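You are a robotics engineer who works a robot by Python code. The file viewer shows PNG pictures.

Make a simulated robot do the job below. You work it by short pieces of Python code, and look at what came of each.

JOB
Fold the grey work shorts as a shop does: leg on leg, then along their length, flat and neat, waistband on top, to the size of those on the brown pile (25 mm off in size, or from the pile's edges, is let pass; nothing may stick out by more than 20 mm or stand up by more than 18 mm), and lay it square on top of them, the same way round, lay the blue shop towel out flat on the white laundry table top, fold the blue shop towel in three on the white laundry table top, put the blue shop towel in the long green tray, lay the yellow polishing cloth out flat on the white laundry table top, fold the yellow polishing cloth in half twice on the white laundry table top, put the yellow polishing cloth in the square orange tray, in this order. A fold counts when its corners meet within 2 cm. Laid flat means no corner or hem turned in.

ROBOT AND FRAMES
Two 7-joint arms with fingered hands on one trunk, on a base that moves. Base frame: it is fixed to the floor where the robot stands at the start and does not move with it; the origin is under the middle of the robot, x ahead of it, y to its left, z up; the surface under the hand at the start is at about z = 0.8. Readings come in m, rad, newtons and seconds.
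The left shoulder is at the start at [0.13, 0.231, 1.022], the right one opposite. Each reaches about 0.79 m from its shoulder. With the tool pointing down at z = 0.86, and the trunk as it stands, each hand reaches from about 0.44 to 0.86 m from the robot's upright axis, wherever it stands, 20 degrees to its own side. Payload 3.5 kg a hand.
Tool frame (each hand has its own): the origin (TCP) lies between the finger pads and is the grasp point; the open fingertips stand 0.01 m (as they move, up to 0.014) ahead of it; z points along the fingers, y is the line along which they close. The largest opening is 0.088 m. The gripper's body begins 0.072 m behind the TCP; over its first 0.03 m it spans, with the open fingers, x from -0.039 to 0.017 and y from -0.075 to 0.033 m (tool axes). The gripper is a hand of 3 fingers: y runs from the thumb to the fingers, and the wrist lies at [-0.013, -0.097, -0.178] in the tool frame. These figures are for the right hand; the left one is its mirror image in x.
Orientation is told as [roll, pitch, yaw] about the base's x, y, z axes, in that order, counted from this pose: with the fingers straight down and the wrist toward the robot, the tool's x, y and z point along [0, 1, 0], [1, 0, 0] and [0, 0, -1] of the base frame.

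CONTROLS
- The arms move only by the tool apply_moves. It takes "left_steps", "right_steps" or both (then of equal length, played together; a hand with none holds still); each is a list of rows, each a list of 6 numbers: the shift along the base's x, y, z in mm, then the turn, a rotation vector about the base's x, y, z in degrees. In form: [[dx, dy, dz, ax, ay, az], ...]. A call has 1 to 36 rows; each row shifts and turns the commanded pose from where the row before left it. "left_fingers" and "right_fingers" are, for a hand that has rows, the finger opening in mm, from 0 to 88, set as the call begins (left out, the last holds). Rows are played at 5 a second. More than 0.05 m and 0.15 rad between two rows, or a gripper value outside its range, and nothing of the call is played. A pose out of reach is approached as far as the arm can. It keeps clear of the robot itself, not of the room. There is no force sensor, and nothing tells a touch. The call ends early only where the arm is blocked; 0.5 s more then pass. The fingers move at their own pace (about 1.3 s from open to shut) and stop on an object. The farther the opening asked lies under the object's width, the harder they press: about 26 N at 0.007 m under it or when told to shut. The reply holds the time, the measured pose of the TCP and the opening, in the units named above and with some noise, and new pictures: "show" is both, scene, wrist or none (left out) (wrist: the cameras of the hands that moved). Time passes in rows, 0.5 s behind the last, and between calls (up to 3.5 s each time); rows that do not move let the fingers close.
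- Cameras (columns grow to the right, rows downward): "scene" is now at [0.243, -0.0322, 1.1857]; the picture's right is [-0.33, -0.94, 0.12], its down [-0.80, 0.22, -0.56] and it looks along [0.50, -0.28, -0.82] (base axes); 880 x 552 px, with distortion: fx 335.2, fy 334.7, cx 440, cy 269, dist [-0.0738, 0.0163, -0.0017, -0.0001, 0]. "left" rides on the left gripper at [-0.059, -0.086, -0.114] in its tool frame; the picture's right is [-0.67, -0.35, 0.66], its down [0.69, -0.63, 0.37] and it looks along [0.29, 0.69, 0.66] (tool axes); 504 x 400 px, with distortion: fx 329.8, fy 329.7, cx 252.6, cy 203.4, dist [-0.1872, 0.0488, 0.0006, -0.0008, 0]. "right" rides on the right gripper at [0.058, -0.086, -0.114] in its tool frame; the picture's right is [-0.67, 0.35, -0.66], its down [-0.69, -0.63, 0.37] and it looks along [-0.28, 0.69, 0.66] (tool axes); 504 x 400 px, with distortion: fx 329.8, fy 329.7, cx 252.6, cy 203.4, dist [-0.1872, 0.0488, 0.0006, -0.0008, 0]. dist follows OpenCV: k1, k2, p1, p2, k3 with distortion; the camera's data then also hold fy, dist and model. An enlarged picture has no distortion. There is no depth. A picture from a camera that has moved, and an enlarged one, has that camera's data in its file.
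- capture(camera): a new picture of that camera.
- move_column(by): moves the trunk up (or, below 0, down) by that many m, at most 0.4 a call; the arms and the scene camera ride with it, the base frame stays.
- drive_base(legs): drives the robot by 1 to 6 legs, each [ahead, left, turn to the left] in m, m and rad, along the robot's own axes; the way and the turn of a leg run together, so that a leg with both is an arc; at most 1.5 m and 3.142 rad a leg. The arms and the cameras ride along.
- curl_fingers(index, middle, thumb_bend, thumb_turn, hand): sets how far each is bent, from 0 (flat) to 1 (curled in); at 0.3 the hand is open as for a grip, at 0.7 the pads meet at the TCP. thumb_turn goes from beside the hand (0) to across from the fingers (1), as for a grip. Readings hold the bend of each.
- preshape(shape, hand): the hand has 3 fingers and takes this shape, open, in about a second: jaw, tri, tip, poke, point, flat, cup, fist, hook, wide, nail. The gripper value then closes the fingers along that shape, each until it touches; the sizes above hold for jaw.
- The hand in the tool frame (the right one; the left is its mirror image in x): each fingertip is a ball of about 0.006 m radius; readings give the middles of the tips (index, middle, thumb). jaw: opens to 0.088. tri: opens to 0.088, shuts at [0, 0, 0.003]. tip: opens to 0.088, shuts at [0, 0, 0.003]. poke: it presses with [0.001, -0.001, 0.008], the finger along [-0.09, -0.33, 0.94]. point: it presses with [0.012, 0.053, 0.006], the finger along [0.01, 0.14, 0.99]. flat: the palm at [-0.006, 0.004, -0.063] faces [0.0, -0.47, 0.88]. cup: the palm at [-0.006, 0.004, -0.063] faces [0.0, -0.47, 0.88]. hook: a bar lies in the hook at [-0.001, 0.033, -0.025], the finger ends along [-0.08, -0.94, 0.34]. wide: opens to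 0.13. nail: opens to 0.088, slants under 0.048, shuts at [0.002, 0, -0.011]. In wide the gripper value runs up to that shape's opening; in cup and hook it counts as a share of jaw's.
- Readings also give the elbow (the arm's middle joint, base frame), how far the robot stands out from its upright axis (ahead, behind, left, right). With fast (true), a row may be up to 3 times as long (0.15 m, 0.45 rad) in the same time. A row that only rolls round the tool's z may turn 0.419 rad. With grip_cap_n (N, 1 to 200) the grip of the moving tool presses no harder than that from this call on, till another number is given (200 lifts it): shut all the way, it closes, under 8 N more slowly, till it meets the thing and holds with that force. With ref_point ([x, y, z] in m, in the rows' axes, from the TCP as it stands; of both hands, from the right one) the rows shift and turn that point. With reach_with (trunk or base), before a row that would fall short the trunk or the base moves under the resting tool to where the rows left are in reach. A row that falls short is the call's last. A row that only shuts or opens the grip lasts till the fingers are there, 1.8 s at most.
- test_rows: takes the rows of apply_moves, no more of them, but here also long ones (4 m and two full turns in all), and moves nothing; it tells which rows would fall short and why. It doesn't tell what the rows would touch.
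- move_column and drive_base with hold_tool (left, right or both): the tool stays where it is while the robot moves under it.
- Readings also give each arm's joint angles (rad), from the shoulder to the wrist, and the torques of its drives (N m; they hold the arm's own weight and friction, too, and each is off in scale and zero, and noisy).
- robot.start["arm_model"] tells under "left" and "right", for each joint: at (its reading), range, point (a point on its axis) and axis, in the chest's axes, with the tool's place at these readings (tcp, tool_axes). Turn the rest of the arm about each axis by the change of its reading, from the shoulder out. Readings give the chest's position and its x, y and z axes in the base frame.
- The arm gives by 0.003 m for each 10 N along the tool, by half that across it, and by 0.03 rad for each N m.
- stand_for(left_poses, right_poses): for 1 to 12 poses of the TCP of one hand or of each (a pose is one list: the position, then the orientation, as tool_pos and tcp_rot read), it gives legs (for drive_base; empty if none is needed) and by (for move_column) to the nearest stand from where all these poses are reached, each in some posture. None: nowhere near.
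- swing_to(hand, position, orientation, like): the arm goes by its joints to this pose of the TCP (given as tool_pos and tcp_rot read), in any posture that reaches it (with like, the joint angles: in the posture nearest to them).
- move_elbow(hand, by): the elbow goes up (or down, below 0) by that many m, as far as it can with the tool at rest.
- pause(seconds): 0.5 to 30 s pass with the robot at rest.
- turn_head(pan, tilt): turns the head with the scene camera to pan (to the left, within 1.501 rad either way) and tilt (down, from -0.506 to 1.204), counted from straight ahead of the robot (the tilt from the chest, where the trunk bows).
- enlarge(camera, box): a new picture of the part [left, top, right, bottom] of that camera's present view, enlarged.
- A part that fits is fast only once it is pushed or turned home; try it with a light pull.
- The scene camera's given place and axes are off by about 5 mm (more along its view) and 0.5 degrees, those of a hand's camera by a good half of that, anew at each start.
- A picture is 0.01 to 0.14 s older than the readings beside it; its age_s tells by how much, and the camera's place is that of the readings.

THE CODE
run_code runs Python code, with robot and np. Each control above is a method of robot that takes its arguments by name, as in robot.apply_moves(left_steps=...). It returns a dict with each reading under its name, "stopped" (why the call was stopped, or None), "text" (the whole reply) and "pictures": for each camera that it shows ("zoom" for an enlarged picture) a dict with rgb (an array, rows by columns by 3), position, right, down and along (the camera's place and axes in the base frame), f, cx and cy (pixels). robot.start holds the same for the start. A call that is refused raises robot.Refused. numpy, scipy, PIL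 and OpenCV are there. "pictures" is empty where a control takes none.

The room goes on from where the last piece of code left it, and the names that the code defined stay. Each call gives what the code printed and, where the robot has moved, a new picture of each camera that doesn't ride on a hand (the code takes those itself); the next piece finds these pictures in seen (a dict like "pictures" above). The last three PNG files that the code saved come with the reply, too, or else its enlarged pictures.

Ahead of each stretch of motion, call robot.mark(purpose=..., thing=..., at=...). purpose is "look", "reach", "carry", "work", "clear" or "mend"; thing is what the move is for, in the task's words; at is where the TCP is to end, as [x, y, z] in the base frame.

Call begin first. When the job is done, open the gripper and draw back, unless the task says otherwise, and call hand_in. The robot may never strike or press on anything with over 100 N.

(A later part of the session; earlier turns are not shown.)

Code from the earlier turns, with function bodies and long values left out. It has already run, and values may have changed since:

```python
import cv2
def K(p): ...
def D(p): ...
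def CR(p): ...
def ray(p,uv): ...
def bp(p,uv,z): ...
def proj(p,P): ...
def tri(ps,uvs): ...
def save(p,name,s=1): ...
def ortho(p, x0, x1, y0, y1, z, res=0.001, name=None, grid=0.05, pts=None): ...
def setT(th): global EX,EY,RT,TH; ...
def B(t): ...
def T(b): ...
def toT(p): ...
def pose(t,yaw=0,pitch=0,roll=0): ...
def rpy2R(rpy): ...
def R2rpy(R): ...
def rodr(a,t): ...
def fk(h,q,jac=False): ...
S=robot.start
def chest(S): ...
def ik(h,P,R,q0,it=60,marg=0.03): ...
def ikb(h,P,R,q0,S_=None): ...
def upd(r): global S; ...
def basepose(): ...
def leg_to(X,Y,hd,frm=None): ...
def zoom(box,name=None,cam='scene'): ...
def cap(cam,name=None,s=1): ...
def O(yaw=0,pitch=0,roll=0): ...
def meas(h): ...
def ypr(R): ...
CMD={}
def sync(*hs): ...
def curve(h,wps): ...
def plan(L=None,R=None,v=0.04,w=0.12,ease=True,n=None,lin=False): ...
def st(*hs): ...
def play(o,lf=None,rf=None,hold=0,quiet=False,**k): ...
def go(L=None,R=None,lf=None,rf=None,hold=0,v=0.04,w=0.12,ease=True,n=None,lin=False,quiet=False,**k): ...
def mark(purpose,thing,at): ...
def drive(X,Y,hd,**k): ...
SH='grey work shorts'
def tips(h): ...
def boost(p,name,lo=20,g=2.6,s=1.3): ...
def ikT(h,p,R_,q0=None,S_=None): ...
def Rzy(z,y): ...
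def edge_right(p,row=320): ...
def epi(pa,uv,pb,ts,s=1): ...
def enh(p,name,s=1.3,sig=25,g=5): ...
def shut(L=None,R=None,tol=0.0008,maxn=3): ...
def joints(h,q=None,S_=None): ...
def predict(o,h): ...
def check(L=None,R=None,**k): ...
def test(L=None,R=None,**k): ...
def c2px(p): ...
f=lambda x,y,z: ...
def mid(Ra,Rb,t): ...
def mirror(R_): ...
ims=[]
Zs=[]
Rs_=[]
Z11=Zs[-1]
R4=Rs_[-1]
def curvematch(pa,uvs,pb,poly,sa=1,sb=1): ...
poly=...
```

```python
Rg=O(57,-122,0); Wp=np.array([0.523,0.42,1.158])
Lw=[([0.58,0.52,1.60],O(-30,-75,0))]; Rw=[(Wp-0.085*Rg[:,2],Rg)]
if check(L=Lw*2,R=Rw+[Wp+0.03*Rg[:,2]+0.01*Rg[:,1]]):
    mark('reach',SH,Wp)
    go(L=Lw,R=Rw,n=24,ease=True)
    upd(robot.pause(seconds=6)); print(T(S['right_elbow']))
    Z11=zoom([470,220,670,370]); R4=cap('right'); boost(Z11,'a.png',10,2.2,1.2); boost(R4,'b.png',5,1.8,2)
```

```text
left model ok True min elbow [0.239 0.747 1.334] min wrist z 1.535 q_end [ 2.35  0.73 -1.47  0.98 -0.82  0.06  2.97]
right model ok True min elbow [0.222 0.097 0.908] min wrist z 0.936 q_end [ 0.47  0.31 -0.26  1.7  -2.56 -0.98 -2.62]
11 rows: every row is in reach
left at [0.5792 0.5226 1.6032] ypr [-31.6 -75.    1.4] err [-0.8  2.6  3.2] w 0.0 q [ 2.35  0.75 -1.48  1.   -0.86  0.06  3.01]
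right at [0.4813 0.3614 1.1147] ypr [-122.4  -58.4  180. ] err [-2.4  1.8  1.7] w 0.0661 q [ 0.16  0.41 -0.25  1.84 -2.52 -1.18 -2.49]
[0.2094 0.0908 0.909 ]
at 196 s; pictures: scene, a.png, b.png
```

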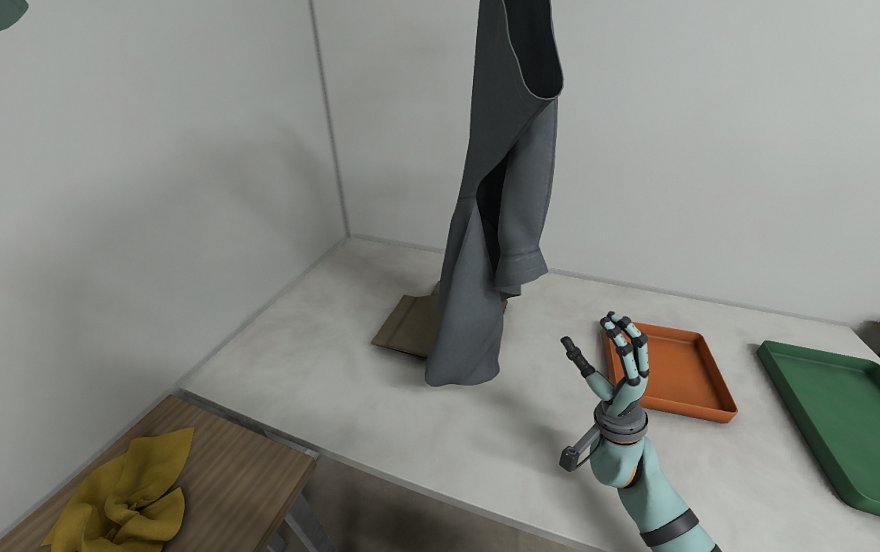

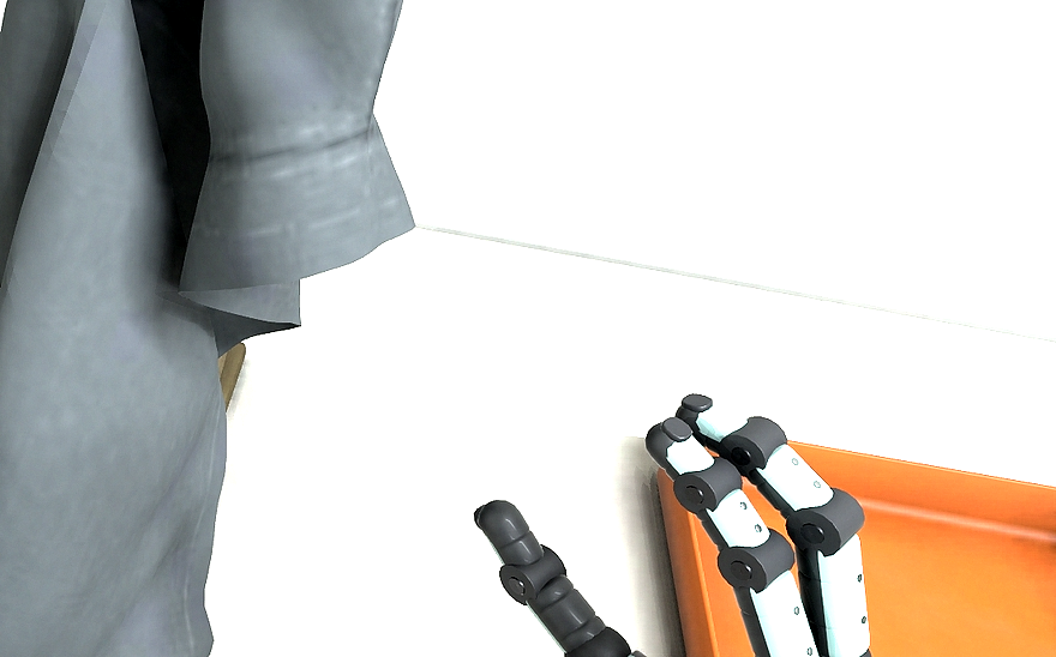

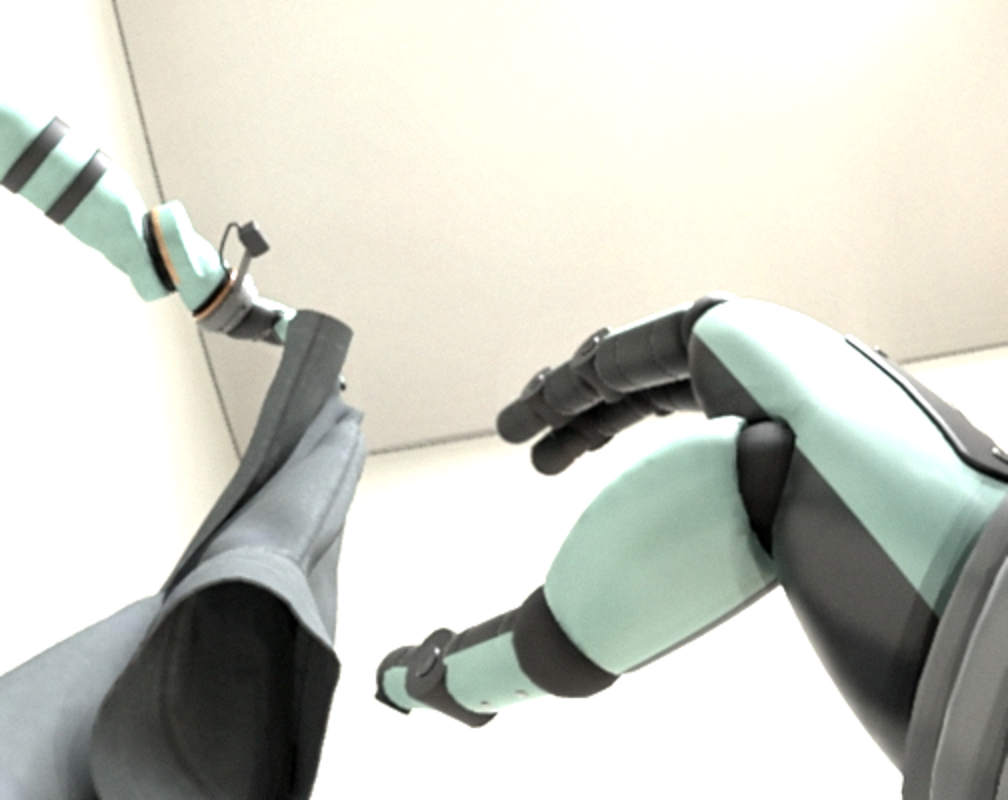

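```python
ims=[];Zs=[];Rs_=[]
for i in range(3):
    z_=zoom([470,215,590,305]); r_=zoom([30,240,230,400],None,'right'); Zs.append(z_);Rs_.append(r_)
    ims.append(np.hstack([cv2.resize(z_['rgb'],(440,274)),cv2.resize(r_['rgb'],(345,274))]))
    if i<2: upd(robot.pause(seconds=0.9))
boost({'rgb':np.vstack(ims)},'a.png',10,2.0,1)
Z11=Zs[-1];R4=Rs_[-1]; boost(Z11,'b.png',10,2.2,1); boost(R4,'c.png',5,1.9,2)
```

```text
at 202 s; pictures: scene, a.png, b.png, c.png
```

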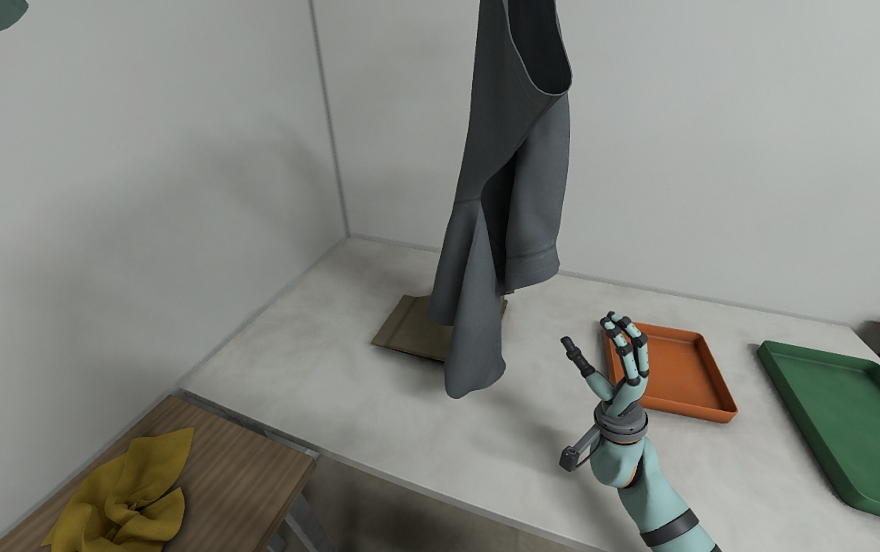

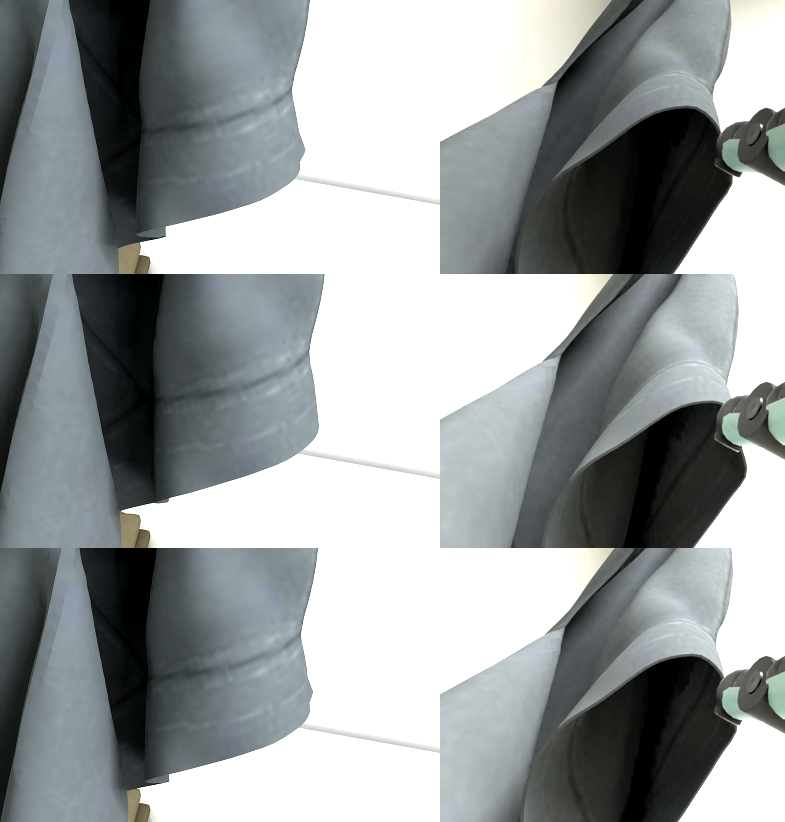

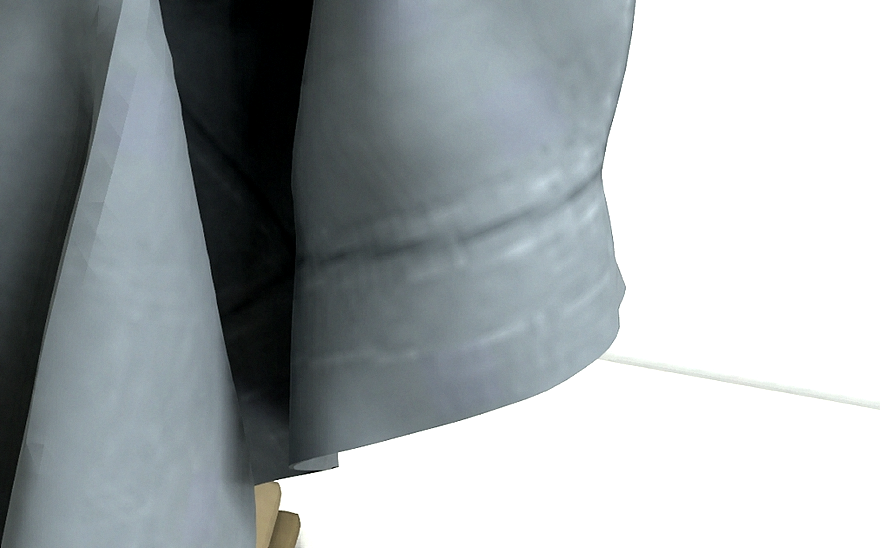

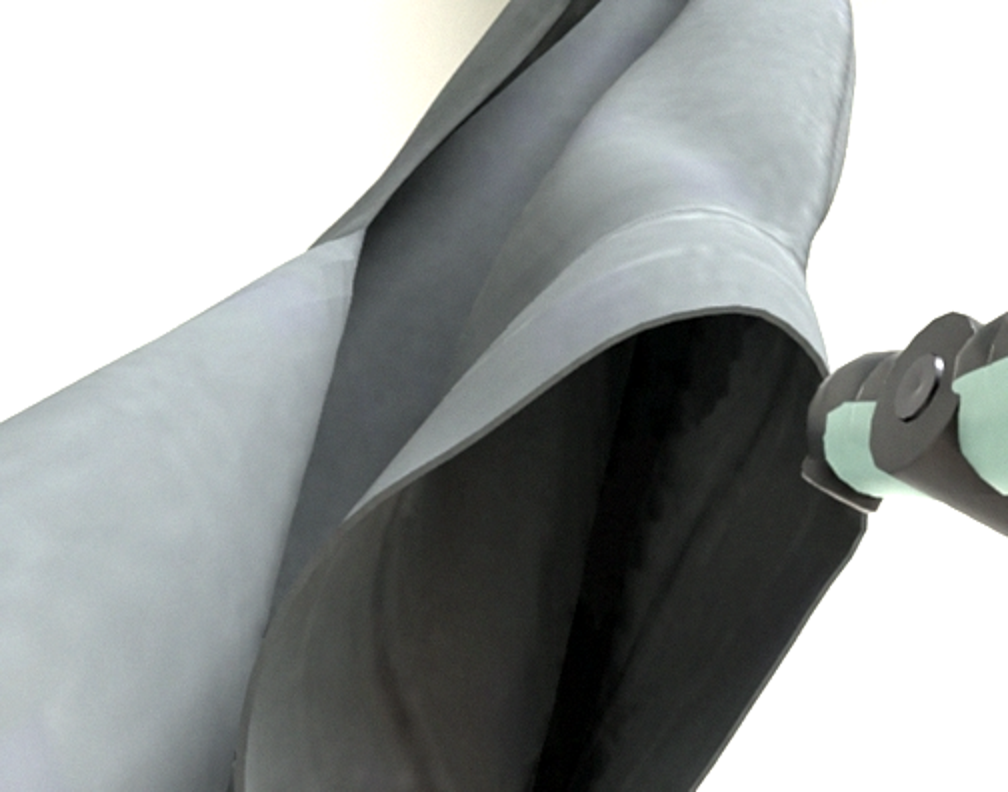

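```python
upd(robot.pause(seconds=14))
Z11=zoom([470,215,590,305]); R4=zoom([30,220,250,400],None,'right'); boost(Z11,'b.png',10,2.2,1); boost(R4,'c.png',5,1.9,2)
```

```text
at 219 s; pictures: scene, b.png, c.png
```

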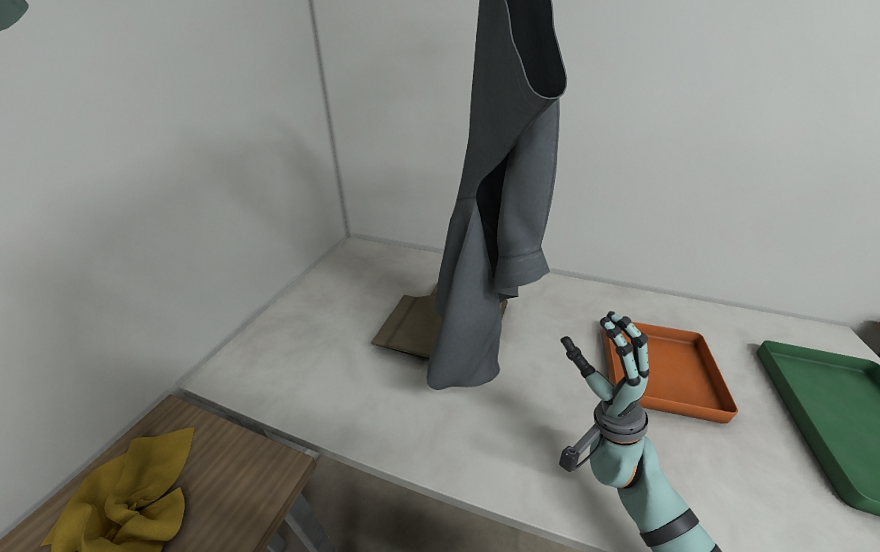

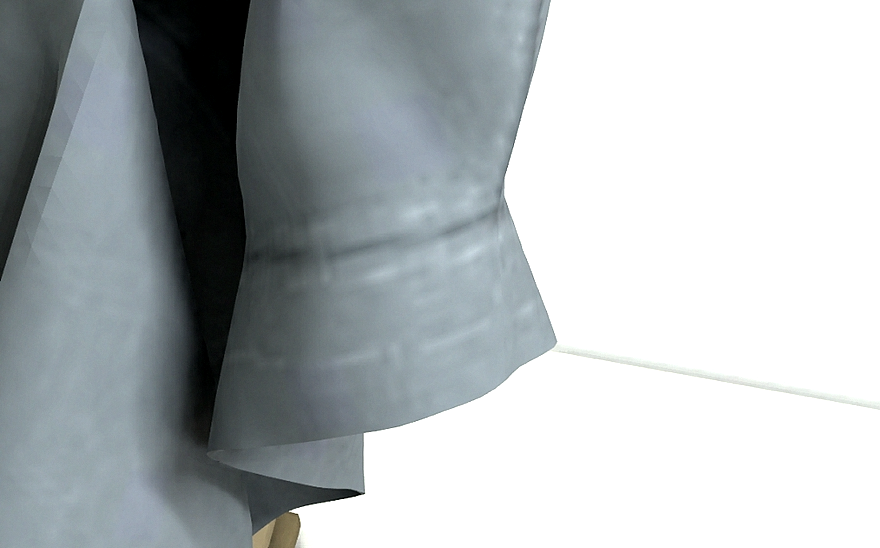

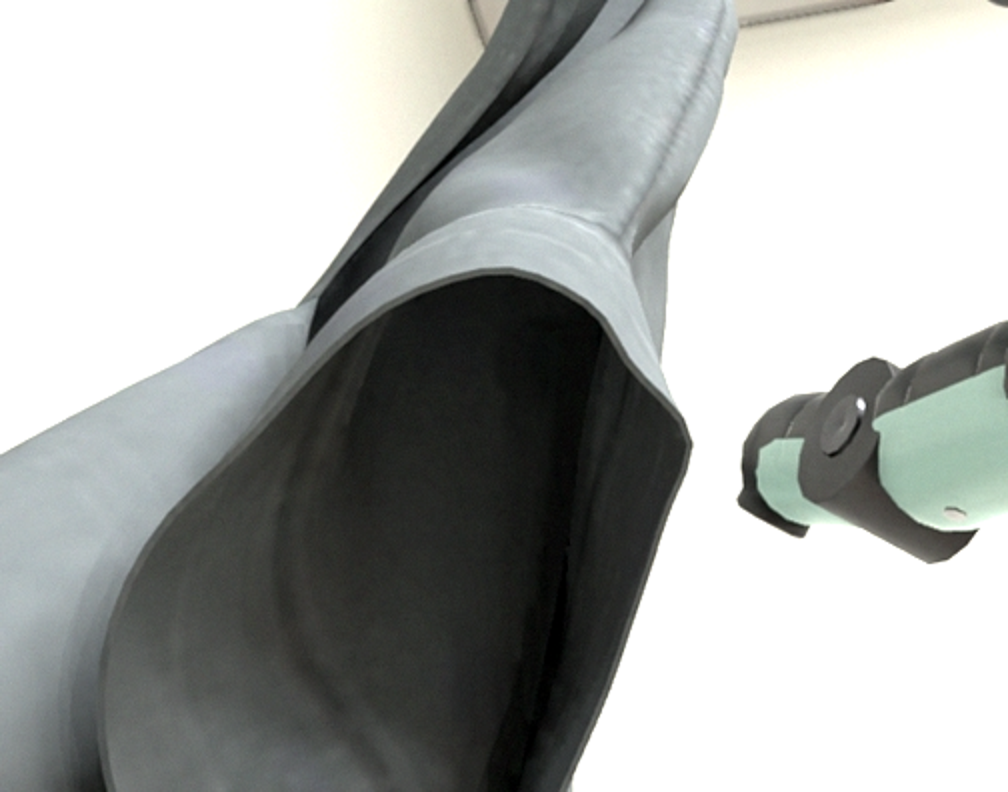

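```python
poly=[(105,650),(135,565),(175,505),(250,435),(310,370),(380,312),(440,280),(500,270),(550,283),(600,315),(630,365),(680,415),(690,445)]
E=curvematch(Z11,[(208,452),(300,442),(400,427),(450,412),(503,385),(530,360),(557,345)],R4,poly,1,2)
print(tri([Z11,R4],[(500,207),(622/2,238/2)]))
p,R_=meas('right'); print([(e-p)@R_ for e in E])
```

```text
(208, 452) [0.5336 0.4916 1.114 ] err 14.2 [105. 650.]
(300, 442) [0.5152 0.47   1.1351] err 0.6 [268. 415.]
(400, 427) [0.5073 0.4486 1.1503] err 0.8 [429. 286.]
(450, 412) [0.5099 0.4388 1.155 ] err 0.6 [505. 271.]
(503, 385) [0.5203 0.4292 1.1573] err 0.7 [583. 304.]
(530, 360) [0.5337 0.4243 1.1562] err 0.3 [633. 368.]
(557, 345) [0.5433 0.419  1.1552] err 0.2 [676. 411.]
(array([0.5316, 0.4359, 1.1948]), [5.50261726049002, 2.937928925748938])
[array([ 0.0261, -0.0725,  0.1171]), array([ 0.0301, -0.0398,  0.1041]), array([ 0.0253, -0.0152,  0.0931]), array([ 0.0178, -0.0076,  0.0897]), array([ 0.0039, -0.0043,  0.0888]), array([-0.0101, -0.0068,  0.0908]), array([-0.021 , -0.0081,  0.0909])]
at 219 s; pictures: none, as the robot has not moved
```

```python
p,R_=CMD['right']; W=np.array([0.521,0.429,1.157]); f=lambda x,y,z: W+R_@np.array([x,y,z])
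Rw=[f(0,0.005,-0.02),f(0,0.014,0.022)]
if check(R=Rw):
    go(R=Rw,v=[0.025,0.012]); print(T(S['right_elbow']))
    Z11=zoom([490,215,610,305]); R4=zoom([80,150,330,400],None,'right'); boost(Z11,'b.png',10,2.2,1); boost(R4,'c.png',5,1.9,1.6)
```

```text
right model ok True min elbow [0.215 0.092 0.907] min wrist z 0.937 q_end [ 0.46  0.3  -0.27  1.72 -2.56 -0.97 -2.64]
4 rows: every row is in reach
right at [0.5254 0.4418 1.1836] ypr [-122.5  -58.3  179.8] err [-1.7  3.4  3.1] w 0.0661 q [ 0.45  0.3  -0.27  1.75 -2.57 -0.95 -2.65]
[0.2813 0.1605 0.9231]
at 221 s; pictures: scene, b.png, c.png
```

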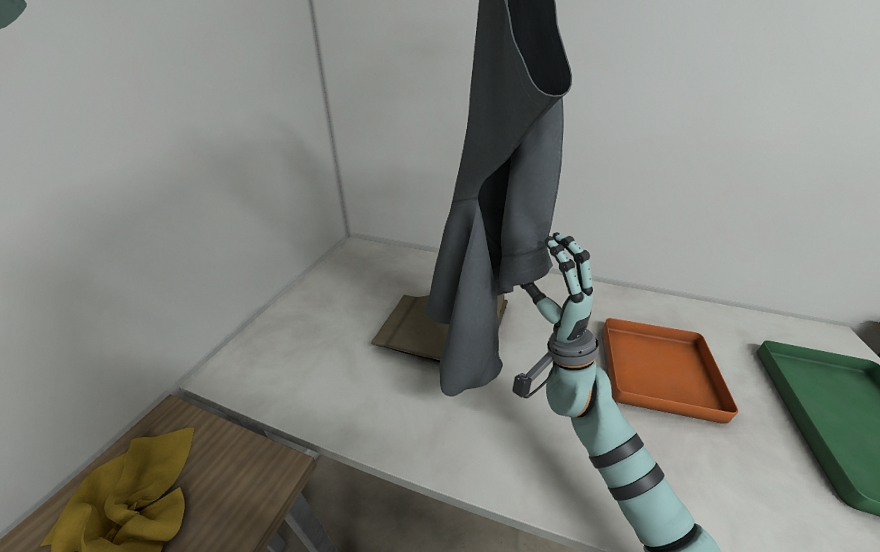

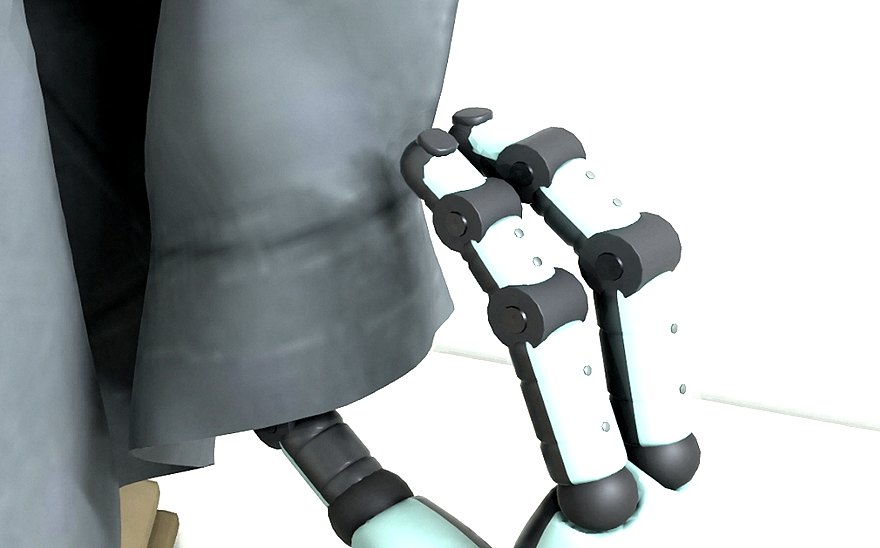

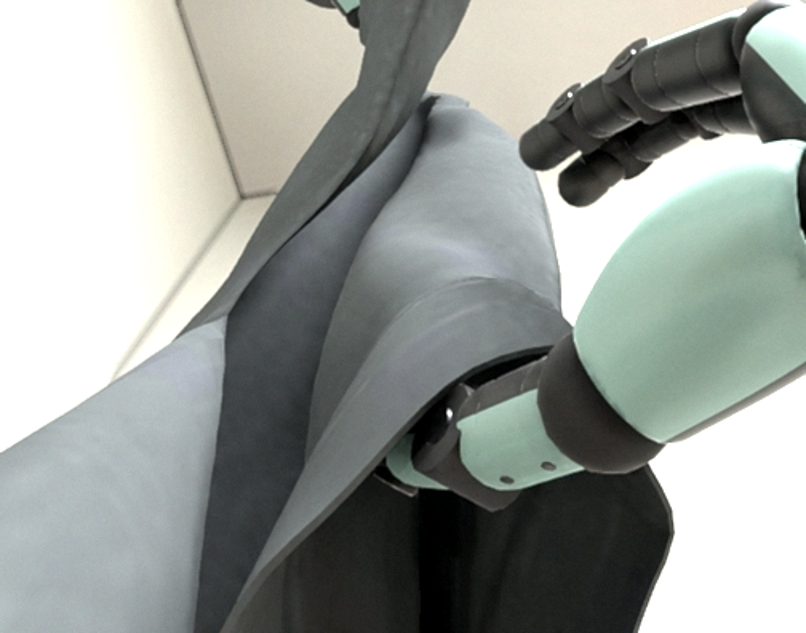

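```python
ims=[];Zs=[];Rs_=[]
for i in range(5):
    upd(robot.pause(seconds=0.7))
    z_=zoom([490,215,610,305]); r_=zoom([80,150,330,400],None,'right'); Zs.append(z_);Rs_.append(r_)
    ims.append(np.hstack([cv2.resize(z_['rgb'],(440,274)),cv2.resize(r_['rgb'],(345,274))]))
boost({'rgb':np.vstack(ims)},'a.png',10,2.0,1)
print(proj(z_,meas('right')[0])/2, proj(r_,meas('right')[0])*345/504+[440,0])
```

```text
[172.7977 131.3556] [653.1952 114.873 ]
at 226 s; pictures: scene, a.png
```

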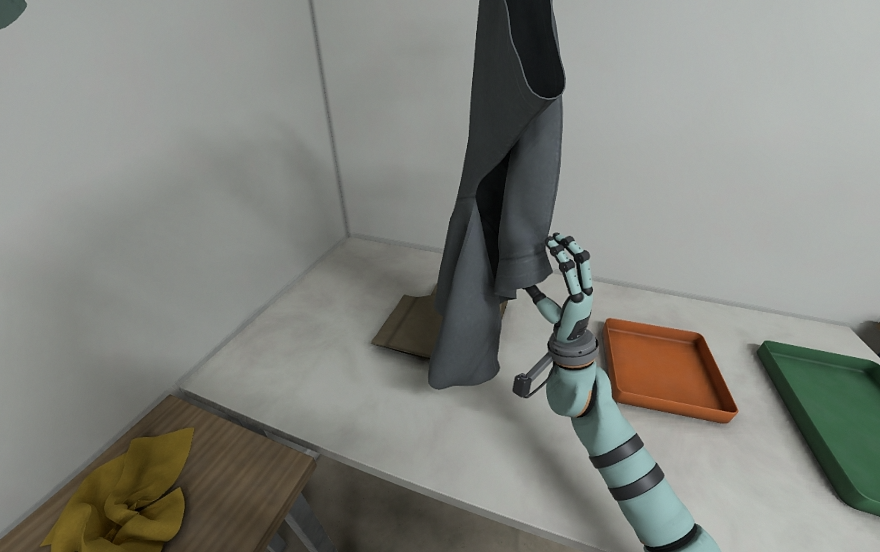

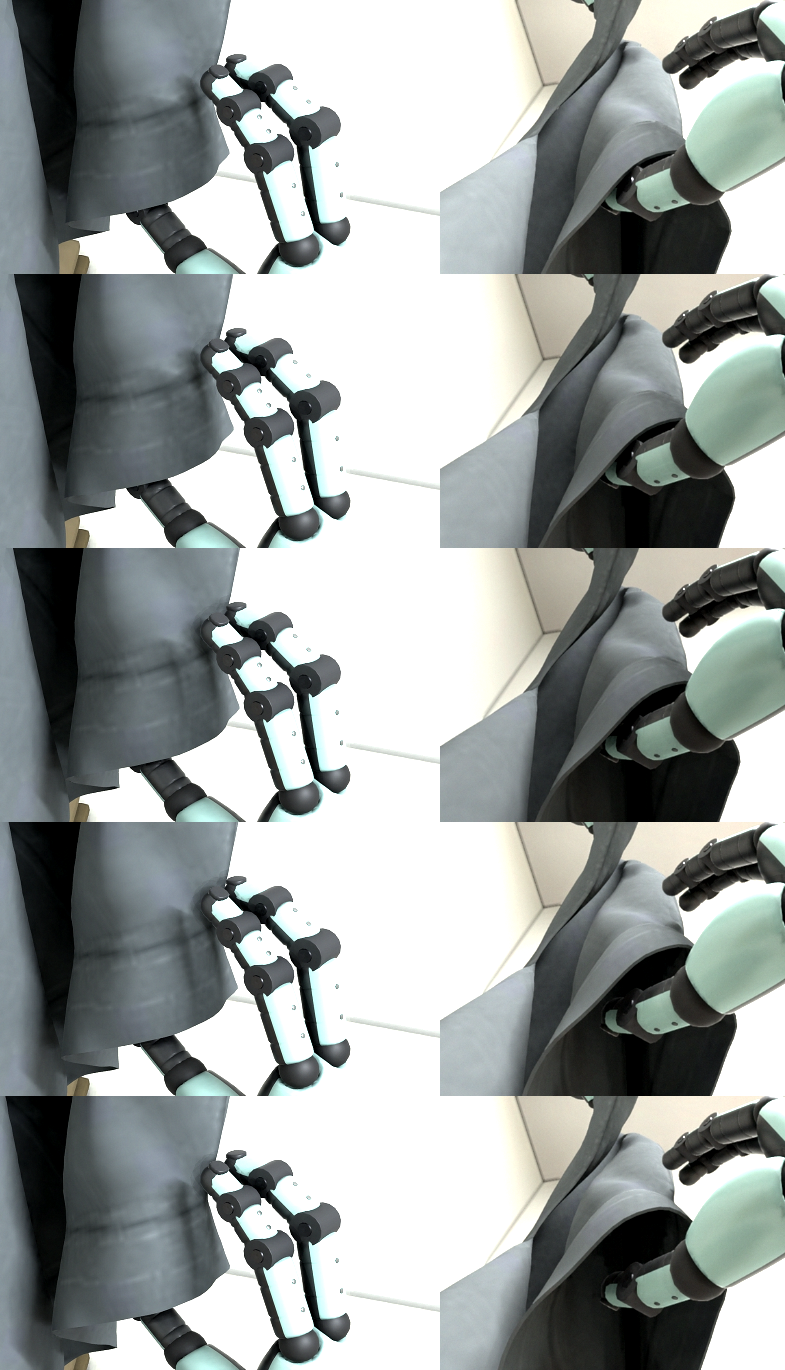

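```python
go(R=[f(-0.014,0.016,0.024)],n=3,ease=False,rf=0)
shut(R=1)
Z11=zoom([490,215,610,305]); R4=zoom([80,150,330,400],None,'right'); boost(Z11,'b.png',10,2.2,1); boost(R4,'c.png',5,1.9,1.6)
```

```text
right at [0.5376 0.4335 1.1869] ypr [-122.5  -58.3  179.8] err [-1.6  2.2  3.6] w 0.0482 q [ 0.47  0.32 -0.26  1.72 -2.56 -0.95 -2.62]
right at [0.5376 0.4335 1.1868] ypr [-122.5  -58.3  179.7] err [-1.6  2.2  3.5] w 0.0 q [ 0.47  0.32 -0.26  1.72 -2.56 -0.95 -2.62]
[[[0.0054, 0.0017, 0.0023], [-0.0092, 0.0, 0.0028], [0.0002, -0.0105, 0.0028]]]
at 229 s; pictures: scene, b.png, c.png
```

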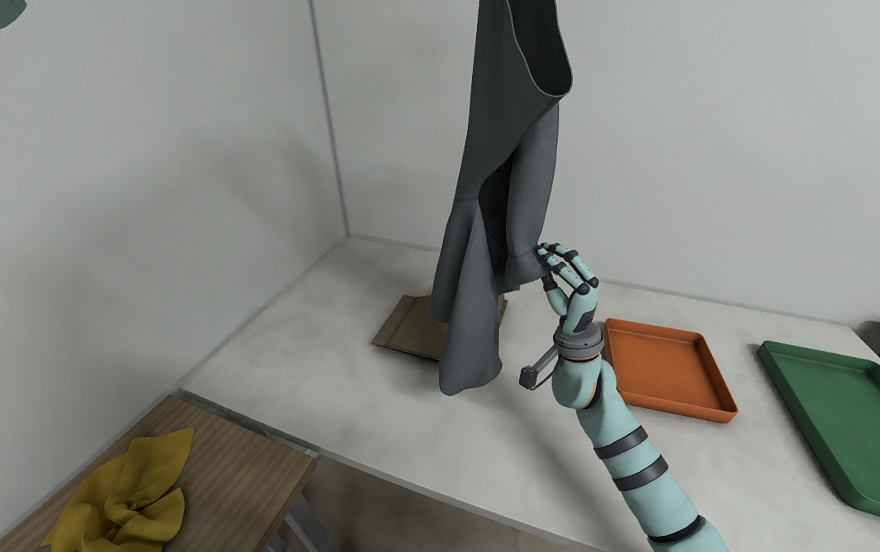

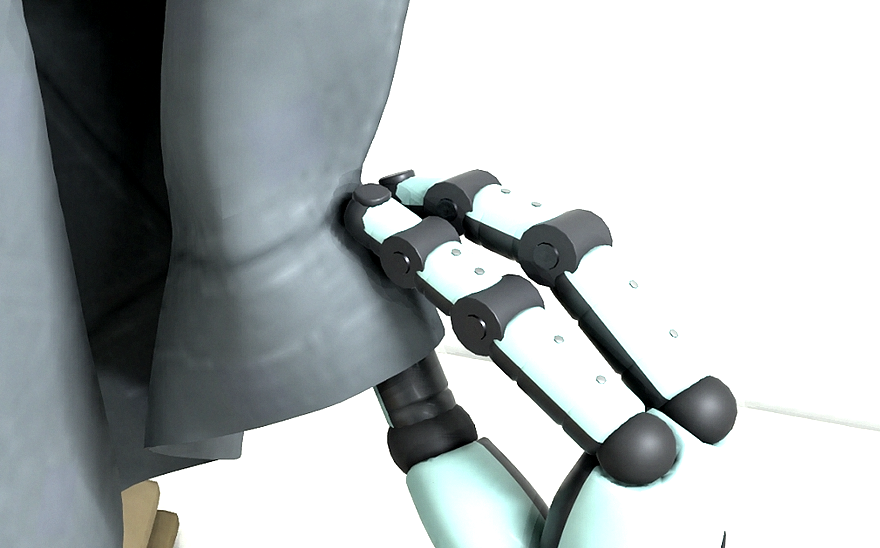

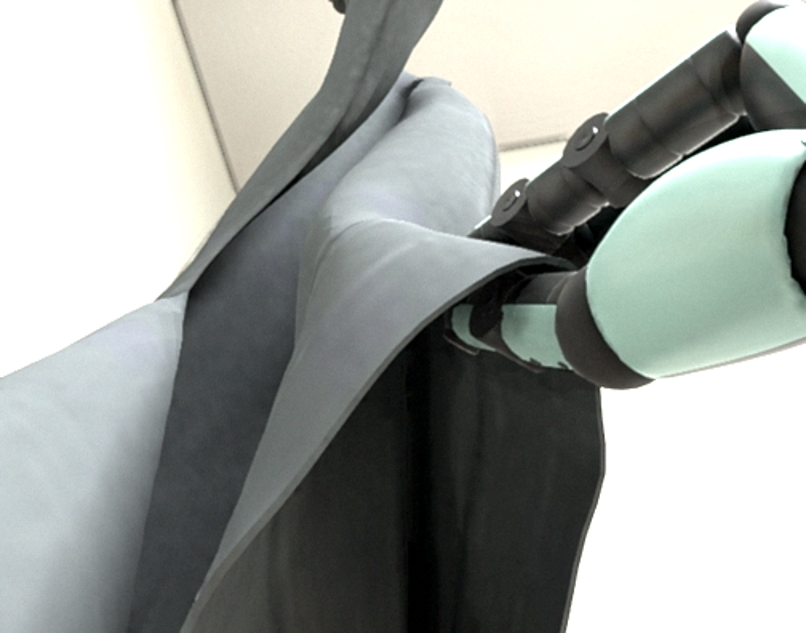

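```python
pl,Rl=CMD['left']; pr,Rr=CMD['right']
hd=np.radians(19.6); ex=np.array([np.cos(hd),np.sin(hd),0]); ey=np.array([-np.sin(hd),np.cos(hd),0])
Rz20=rodr([0,0,1],hd)
RLh=Rzy([0.45,-0.85,-0.3],[0,0,1]); RRh=Rzy([0.45,0.85,-0.3],[0,0,1])
c0=(pl+pr)/2; c1=np.array([0.011,0.392,0])+0.50*ex+0.03*ey+[0,0,1.44]
d0=(pl-pr); d0/=np.linalg.norm(d0)
Lw=[];Rw=[]
for t in (0.25,0.5,0.75,1):
    ang=np.arccos(d0@ey); d=(np.sin((1-t)*ang)*d0+np.sin(t*ang)*ey)/np.sin(ang); c=c0+(c1-c0)*t; L_=0.415 if t<1 else 0.42
    Lw.append((c+d*L_/2,mid(Rl,Rz20@RLh,t))); Rw.append((c-d*L_/2,mid(Rr,Rz20@RRh,t)))
if check(L=Lw,R=Rw,v=0.025):
    mark('work',SH,Rw[-1][0])
    go(L=Lw,R=Rw,v=0.025)
    upd(robot.turn_head(pan=0.0,tilt=0.55))
```

```text
left model ok True min elbow [0.036 0.93  1.225] min wrist z 1.401 q_end [ 1.14  1.41 -0.31  1.58 -0.48  0.71  2.05]
right model ok True min elbow [0.291 0.156 0.928] min wrist z 1.007 q_end [ 1.59  1.53 -0.98  1.7  -2.66 -0.5  -1.31]
17 rows: every row is in reach
left at [0.3991 0.7906 1.4409] ypr [-43.5 -73.1   1.1] err [-2.5  4.8  0.9] w 0.0 q [ 1.17  1.49 -0.41  1.59 -0.28  0.7   1.91]
right at [0.5409 0.3918 1.4438] ypr [ 81.  -72.4   0.5] err [-1.5  1.6  3.8] w 0.0 q [ 1.66  1.55 -1.04  1.72 -2.62 -0.49 -1.33]
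at 237 s; pictures: scene
```

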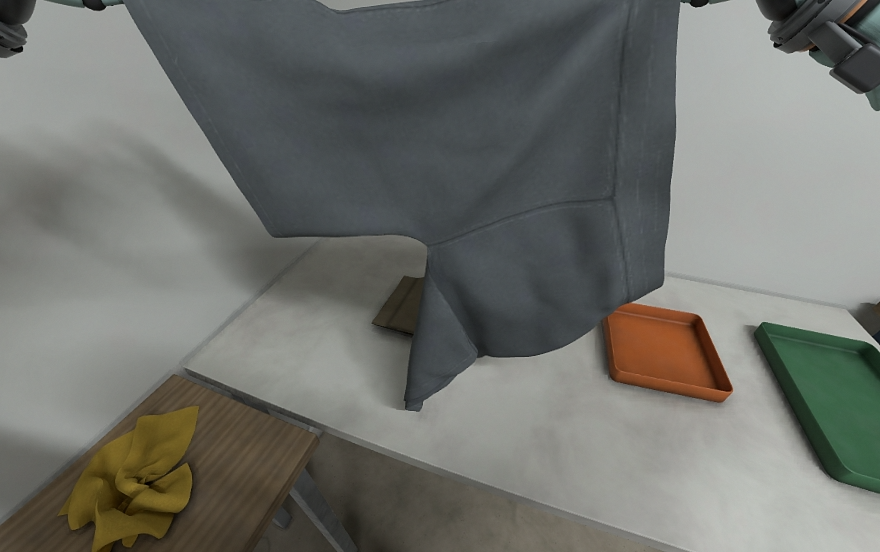

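```python
P6=cap('scene'); boost(P6,'a.png',10,2.0,1.4)
pl=meas('left')[0];pr=meas('right')[0]; u=(pl-pr);u/=np.linalg.norm(u); nn=np.cross(u,[0,0,1])
for n,uv in dict(inner=(272,237),crotch=(428,246),cw=(668,200),cwline=(613,198),B=(664,286),hip=(520,356),tip=(413,410),fold=(478,357),topL=(126,5),topR=(680,5)).items():
    d=ray(P6,uv)[0]; t=((pr-P6['position'])@nn)/(d@nn); X=P6['position']+t*d; print(n,'along %.3f down %.3f'%((X-pr)@u,pr[2]-X[2]),X.round(3))
```

```text
inner along 0.391 down 0.257 [0.41  0.761 1.186]
crotch along 0.191 down 0.271 [0.477 0.572 1.171]
cw along -0.101 down 0.204 [0.574 0.297 1.238]
cwline along -0.031 down 0.203 [0.551 0.363 1.24 ]
B along -0.152 down 0.341 [0.591 0.248 1.102]
hip along 0.039 down 0.497 [0.528 0.428 0.946]
tip along 0.232 down 0.671 [0.464 0.609 0.772]
fold along 0.111 down 0.498 [0.504 0.496 0.944]
topL along 0.454 down 0.014 [0.389 0.821 1.429]
topR along -0.038 down 0.015 [0.553 0.357 1.427]
at 241 s; pictures: a.png
```

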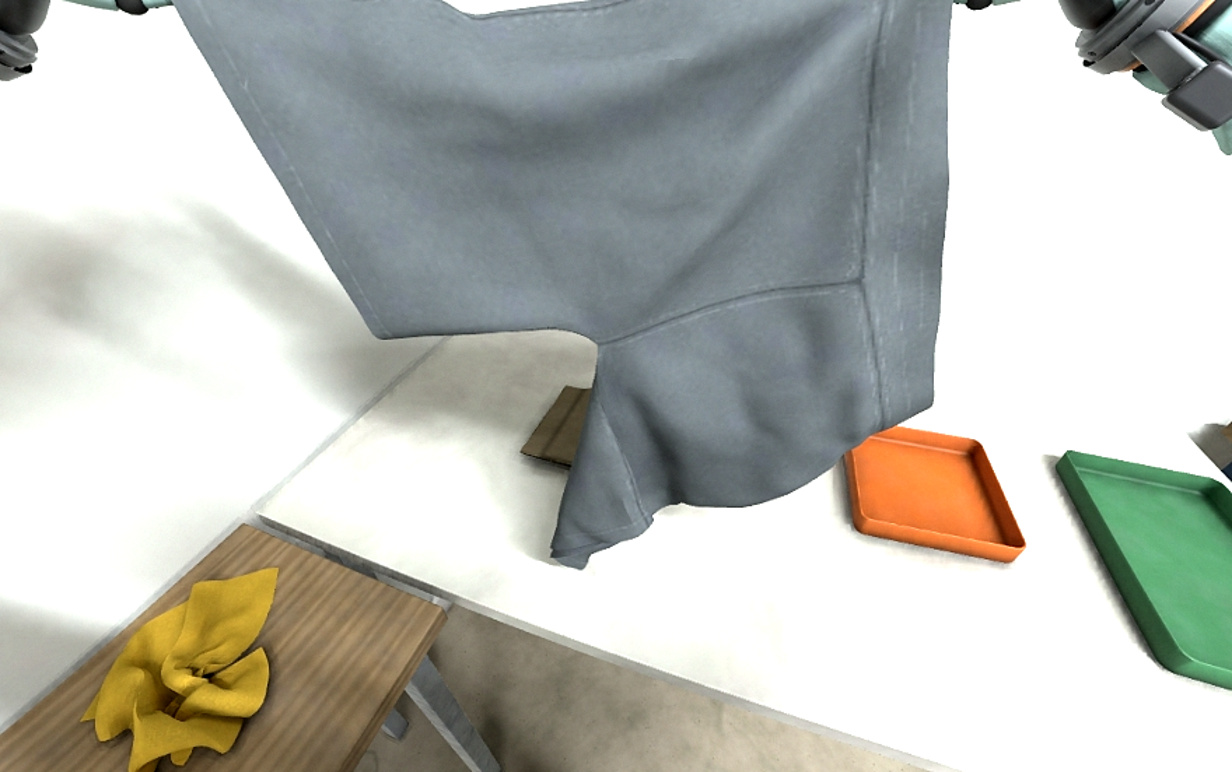

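```python
def fakeS(X,Y,hd,col):
    t=col/0.165; x=0.0749+(0.003-0.0749)*t; z=1.0091+(1.1885-1.0091)*t; pit=np.radians(19.1+(5.8-19.1)*t)
    Rz=rodr([0,0,1],np.radians(hd)); cR_=RT@Rz@rodr([0,1,0],pit); cp_=B(np.array([X,Y,0])+Rz@np.array([x,0,z]))
    return {'chest position':cp_,'chest axes':cR_.T}
f_=fakeS(*basepose(),0.165); print(f_['chest position'],S['chest position'],f_['chest axes'],S['chest axes'])
QL0=np.array([1.6,1.2,-1.2,1.8,1.5,-1.7,2.0]);QR0=np.array([1.6,1.2,-1.2,1.8,-1.5,1.7,-2.0])
def RE(side,fw=0.35,inw=0.62,dn=0.70): return Rzy([fw,-side*inw,-dn],[1,0,0.3])
for X in (0.08,0.11):
  for fw,inw in ((0.2,0.6),(0.4,0.55),(0.55,0.45)):
    fs=fakeS(X,0.45,0,0)
    o=[]
    for h,p,sd_,q0 in (('left',[0.91,0.74,0.845],1,QL0),('right',[0.825,0.315,0.83],-1,QR0)):
        q,ok=ikT(h,p,RE(sd_,fw,inw),q0,fs); J=joints(h,q,fs); o.append((ok,q.round(2).tolist(),J[3].round(2).tolist(),J[5].round(2).tolist()))
    print(X,fw,o)
```

```text
[0.3516 0.1763 1.1885] [0.3506, 0.1765, 1.1888] [[ 0.742  -0.6627 -0.1011]
 [ 0.6661  0.7458  0.    ]
 [ 0.0754 -0.0673  0.9949]] [[0.738, -0.6674, -0.0992], [0.6707, 0.7417, -0.0003], [0.0738, -0.0663, 0.9951]]
0.08 0.2 [(False, [1.6, 0.7, -0.62, 0.19, 2.29, -1.0, -0.25], [0.5, 0.77, 0.98], [0.77, 0.86, 0.94]), (True, [1.39, 0.99, -1.03, 1.37, -1.99, 0.45, -2.38], [0.45, 0.04, 0.95], [0.7, 0.19, 0.93])]
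0.08 0.4 [(True, [1.38, 0.88, -0.74, 0.75, 2.12, -0.53, -0.1], [0.47, 0.84, 0.94], [0.75, 0.84, 0.92]), (True, [1.32, 0.99, -1.0, 1.52, -2.83, 0.51, -1.69], [0.44, 0.04, 0.93], [0.67, 0.21, 0.91])]
0.08 0.55 [(True, [1.53, 1.04, -1.36, 0.98, 0.95, 0.02, 1.17], [0.46, 0.86, 0.98], [0.73, 0.82, 0.91]), (False, [0.96, 0.54, -0.23, 1.51, -2.83, 0.75, -2.66], [0.41, 0.11, 0.8], [0.66, 0.22, 0.89])]
0.11 0.2 [(True, [1.4, 0.9, -0.68, 0.7, 2.22, -0.86, -0.0], [0.49, 0.84, 0.94], [0.78, 0.86, 0.94]), (True, [1.35, 1.07, -1.03, 1.54, -2.19, 0.46, -2.15], [0.47, 0.02, 0.95], [0.7, 0.19, 0.93])]
0.11 0.4 [(True, [1.32, 1.05, -0.89, 1.03, 2.05, -0.38, 0.09], [0.47, 0.88, 0.95], [0.75, 0.84, 0.92]), (True, [1.1, 0.93, -0.71, 1.66, -2.83, 0.67, -1.97], [0.45, 0.03, 0.89], [0.67, 0.21, 0.91])]
0.11 0.55 [(True, [1.34, 1.11, -1.06, 1.2, 0.71, -0.14, 1.33], [0.46, 0.89, 0.96], [0.73, 0.82, 0.91]), (False, [0.84, 0.45, -0.09, 1.65, -2.83, 0.87, -2.85], [0.41, 0.12, 0.77], [0.66, 0.21, 0.89])]
at 241 s; pictures: none, as the robot has not moved
```

```python
mark('carry',SH,[0.47,0.27,1.44])
drive(-0.04,0.45,0)
r=upd(robot.move_column(by=-0.16,hold_tool='both')); sync(); st(); print(r['trunk travel left (down, up)'],T(S['left_elbow']),T(S['right_elbow']))
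```

```text
base [-0.036  0.45   0.495]
left at [0.458  0.7002 1.443 ] ypr [-62.6 -73.1   1. ] err [0. 0. 0.] w 0.0 q [ 2.18  1.5  -0.74  1.24 -0.78  0.95  2.44]
right at [0.4633 0.2795 1.444 ] ypr [ 62.3 -72.3   0.5] err [0. 0. 0.] w 0.0 q [ 2.88  1.5  -1.76  1.38 -2.87 -0.65 -0.66]
[-0.105, 0.35] [0.2255 0.9159 1.1581] [0.1843 0.002  1.216 ]
at 247 s; pictures: scene
```

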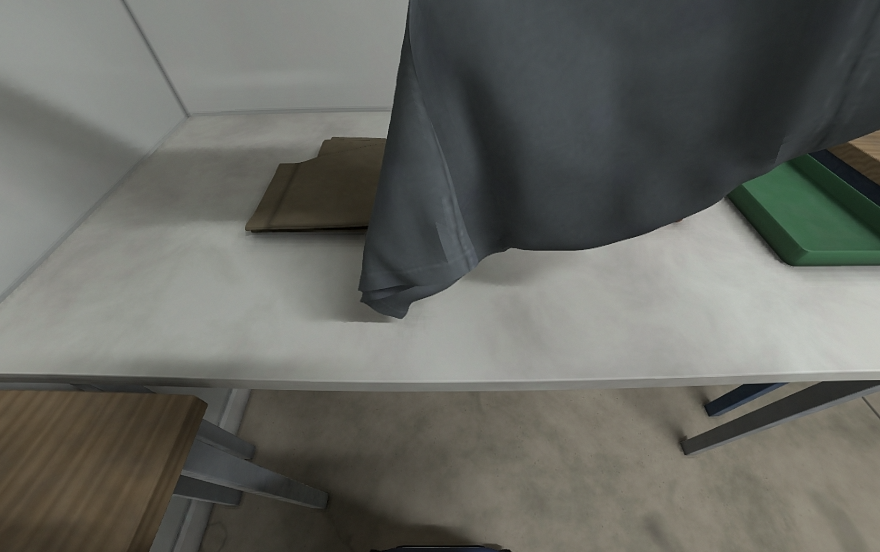

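```python
P7=cap('scene')
print('pile',bp(P7,[(246,229),(279,164)],0.82),bp(P7,[(323,140)],0.815))
print('edge',bp(P7,[(100,375),(440,381),(800,374)],0.8),'back',bp(P7,[(190,116)],0.8))
print('tip',bp(P7,(400,318),0.83),bp(P7,(400,318),0.86))
def sim(steps,verbose=True):
    cur={h:CMD[h] for h in CMD}; q={h:np.array(S[h+'_joint angles']) for h in CMD}; save_=dict(CMD); S_=S; bp_=list(basepose()); col=-0.1-S['trunk travel left (down, up)'][0]
    for s in steps:
        if s[0]=='arms':
            o=plan(s[1],s[2],v=0.03)
            for h in o:
                J=[];okall=True
                for p,r in zip(o[h][1],o[h][2]):
                    q[h],ok=ikT(h,p,r.as_matrix(),q[h],S_); okall&=ok; J.append(joints(h,q[h],S_))
                J=np.array(J);i=J[:,3,2].argmin(); CMD[h]=(o[h][1][-1],o[h][2][-1].as_matrix())
                print(' ',h,okall,'elbow',J[i,3].round(3),'wristz',J[:,5:,2].min().round(3),'Ymax',J[:,:,1].max().round(2),q[h].round(2))
        else:
            X,Y,hd=s[1:4]; Rz=rodr([0,0,1],np.radians(hd-bp_[2]))
            if len(s)<5:
                for h in CMD: CMD[h]=(np.array([X,Y,0])+Rz@(CMD[h][0]-[bp_[0],bp_[1],0]),Rz@CMD[h][1])
            bp_=[X,Y,hd]; S_=fakeS(X,Y,hd,col); print('base',[CMD[h][0].round(3) for h in CMD])
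    CMD.update(save_)
def RH(side,t,fw=0.30,inw=0.55,dn=0.78): return mid(Rzy([0.55,-side*0.8,-0.3],[0,0,1]),RE(side,fw,inw,dn),t)
def pair(X,Y,z,t,dX=0.0,dz=0.0,L_=0.428):
    dY=np.sqrt(L_**2-dX**2-dz**2); return (np.array([X+dX,Y+dY,z+dz]),RH(1,t)),(np.array([X,Y,z]),RH(-1,t))
def arms(*ps): return ('arms',[p[0] for p in ps],[p[1] for p in ps])
A1=arms(pair(0.45,0.40,1.44,0.0),pair(0.44,0.34,1.33,0.15),pair(0.43,0.25,1.20,0.35,0.02),pair(0.49,0.27,1.10,0.55,0.04))
A2=arms(pair(0.72,0.30,0.95,0.9,0.075,0.01),pair(0.80,0.315,0.85,1,0.085,0.015),pair(0.825,0.315,0.83,1,0.085,0.018))
sim([A1,('base',0.11,0.45,0.5),A2])
```

```text
pile [[0.6133 0.7808 0.82  ]
 [0.808  0.7872 0.82  ]] [[0.9116 0.7209 0.815 ]]
edge [[ 0.3607  0.8938  0.8   ]
 [ 0.3655  0.4521  0.8   ]
 [ 0.367  -0.0182  0.8   ]] back [[1.0834 1.1389 0.8   ]]
tip [0.4369 0.504  0.83  ] [0.4185 0.4997 0.86  ]
  left False elbow [0.132 0.97  1.108] wristz 1.129 Ymax 1.0 [ 1.42  1.9  -0.87  2.05 -0.71  0.12  2.97]
  right False elbow [ 0.095 -0.077  1.085] wristz 1.13 Ymax 0.28 [ 2.72  1.9  -2.14  2.31 -2.61  0.25 -1.48]
base [array([0.676, 0.696, 1.1  ]), array([0.636, 0.27 , 1.1  ])]
  left False elbow [0.487 0.859 1.009] wristz 0.924 Ymax 0.97 [ 1.64  1.05 -1.49  0.9  -0.54  0.4   2.63]
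  right True elbow [0.478 0.026 1.012] wristz 0.906 Ymax 0.28 [ 1.6   1.14 -1.45  1.62 -2.79  0.42 -1.38]
at 250 s; pictures: none, as the robot has not moved
```

```python
test(A1[1],A1[2],v=0.03)
def RH(side,t,fw=0.30,inw=0.55,dn=0.78): return mid(Rzy([0.45,-side*0.85,-0.3],[0,0,1]),RE(side,fw,inw,dn),t)
A1=arms(pair(0.46,0.38,1.42,0.0),pair(0.45,0.33,1.32,0.05),pair(0.44,0.25,1.20,0.15,0.02),pair(0.50,0.27,1.10,0.3,0.04))
test(A1[1],A1[2],v=0.03)
A2=arms(pair(0.72,0.30,0.95,0.8,0.075,0.01),pair(0.80,0.315,0.85,1,0.085,0.015),pair(0.825,0.315,0.83,1,0.085,0.018))
sim([A1,('base',0.11,0.45,0.5),A2])
```

```text
20 rows: right hand would fall short: row 3, 4, 5, 6, 9, 11, 12, 13, 14 (row 3: joint 1, 5 at its end (1 is at the shoulder); short by 0.029 m and 0.035 rad; another posture of the arm reaches the last pose; with reach_with the robot looks for a place from which the rows are in reach)
18 rows: every row is in reach
  left True elbow [0.155 0.97  1.09 ] wristz 1.095 Ymax 0.99 [ 1.35  1.81 -0.93  1.91  0.59  0.45  1.29]
  right True elbow [ 0.1   -0.073  1.104] wristz 1.095 Ymax 0.28 [ 2.35  1.86 -1.94  2.19 -1.65 -0.34 -2.38]
base [array([0.686, 0.696, 1.1  ]), array([0.646, 0.27 , 1.1  ])]
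  left True elbow [0.496 0.845 1.041] wristz 0.924 Ymax 0.97 [ 1.82  1.03 -1.93  0.9   0.21  0.39  2.16]
  right False elbow [ 0.296 -0.064  1.114] wristz 0.906 Ymax 0.28 [ 2.18  0.98 -2.36  1.6  -0.42 -0.45 -2.8 ]
at 253 s; pictures: scene
```

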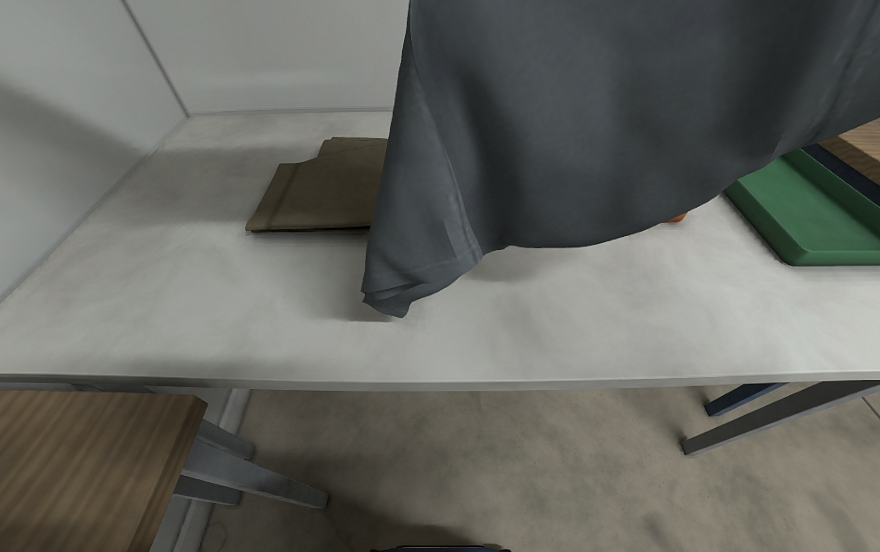

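```python
A1=arms(pair(0.46,0.41,1.42,0.0),pair(0.445,0.35,1.33,0.05),pair(0.435,0.25,1.20,0.15,0.02),pair(0.49,0.26,1.09,0.3,0.04))
r=test(A1[1],A1[2],v=0.025)
if 'every row' in r['text']:
    mark('work',SH,[0.825,0.315,0.83])
    go(A1[1],A1[2],v=0.022); print(T(S['left_elbow']),T(S['right_elbow']))
```

```text
23 rows: every row is in reach
left at [0.5275 0.6869 1.0884] ypr [-27.1 -59.1 -26.9] err [-2.5  0.8 -1.6] w 0.0 q [ 1.4   1.86 -1.    1.99  0.76  0.45  1.11]
right at [0.4893 0.2592 1.0868] ypr [ 26.9 -59.4  27.3] err [-0.7 -0.8 -3.2] w 0.0 q [ 2.68  1.93 -2.31  2.23 -1.73 -0.35 -2.34]
[0.142  0.9709 1.0961] [ 0.129  -0.0683  1.1083]
at 259 s; pictures: scene
```

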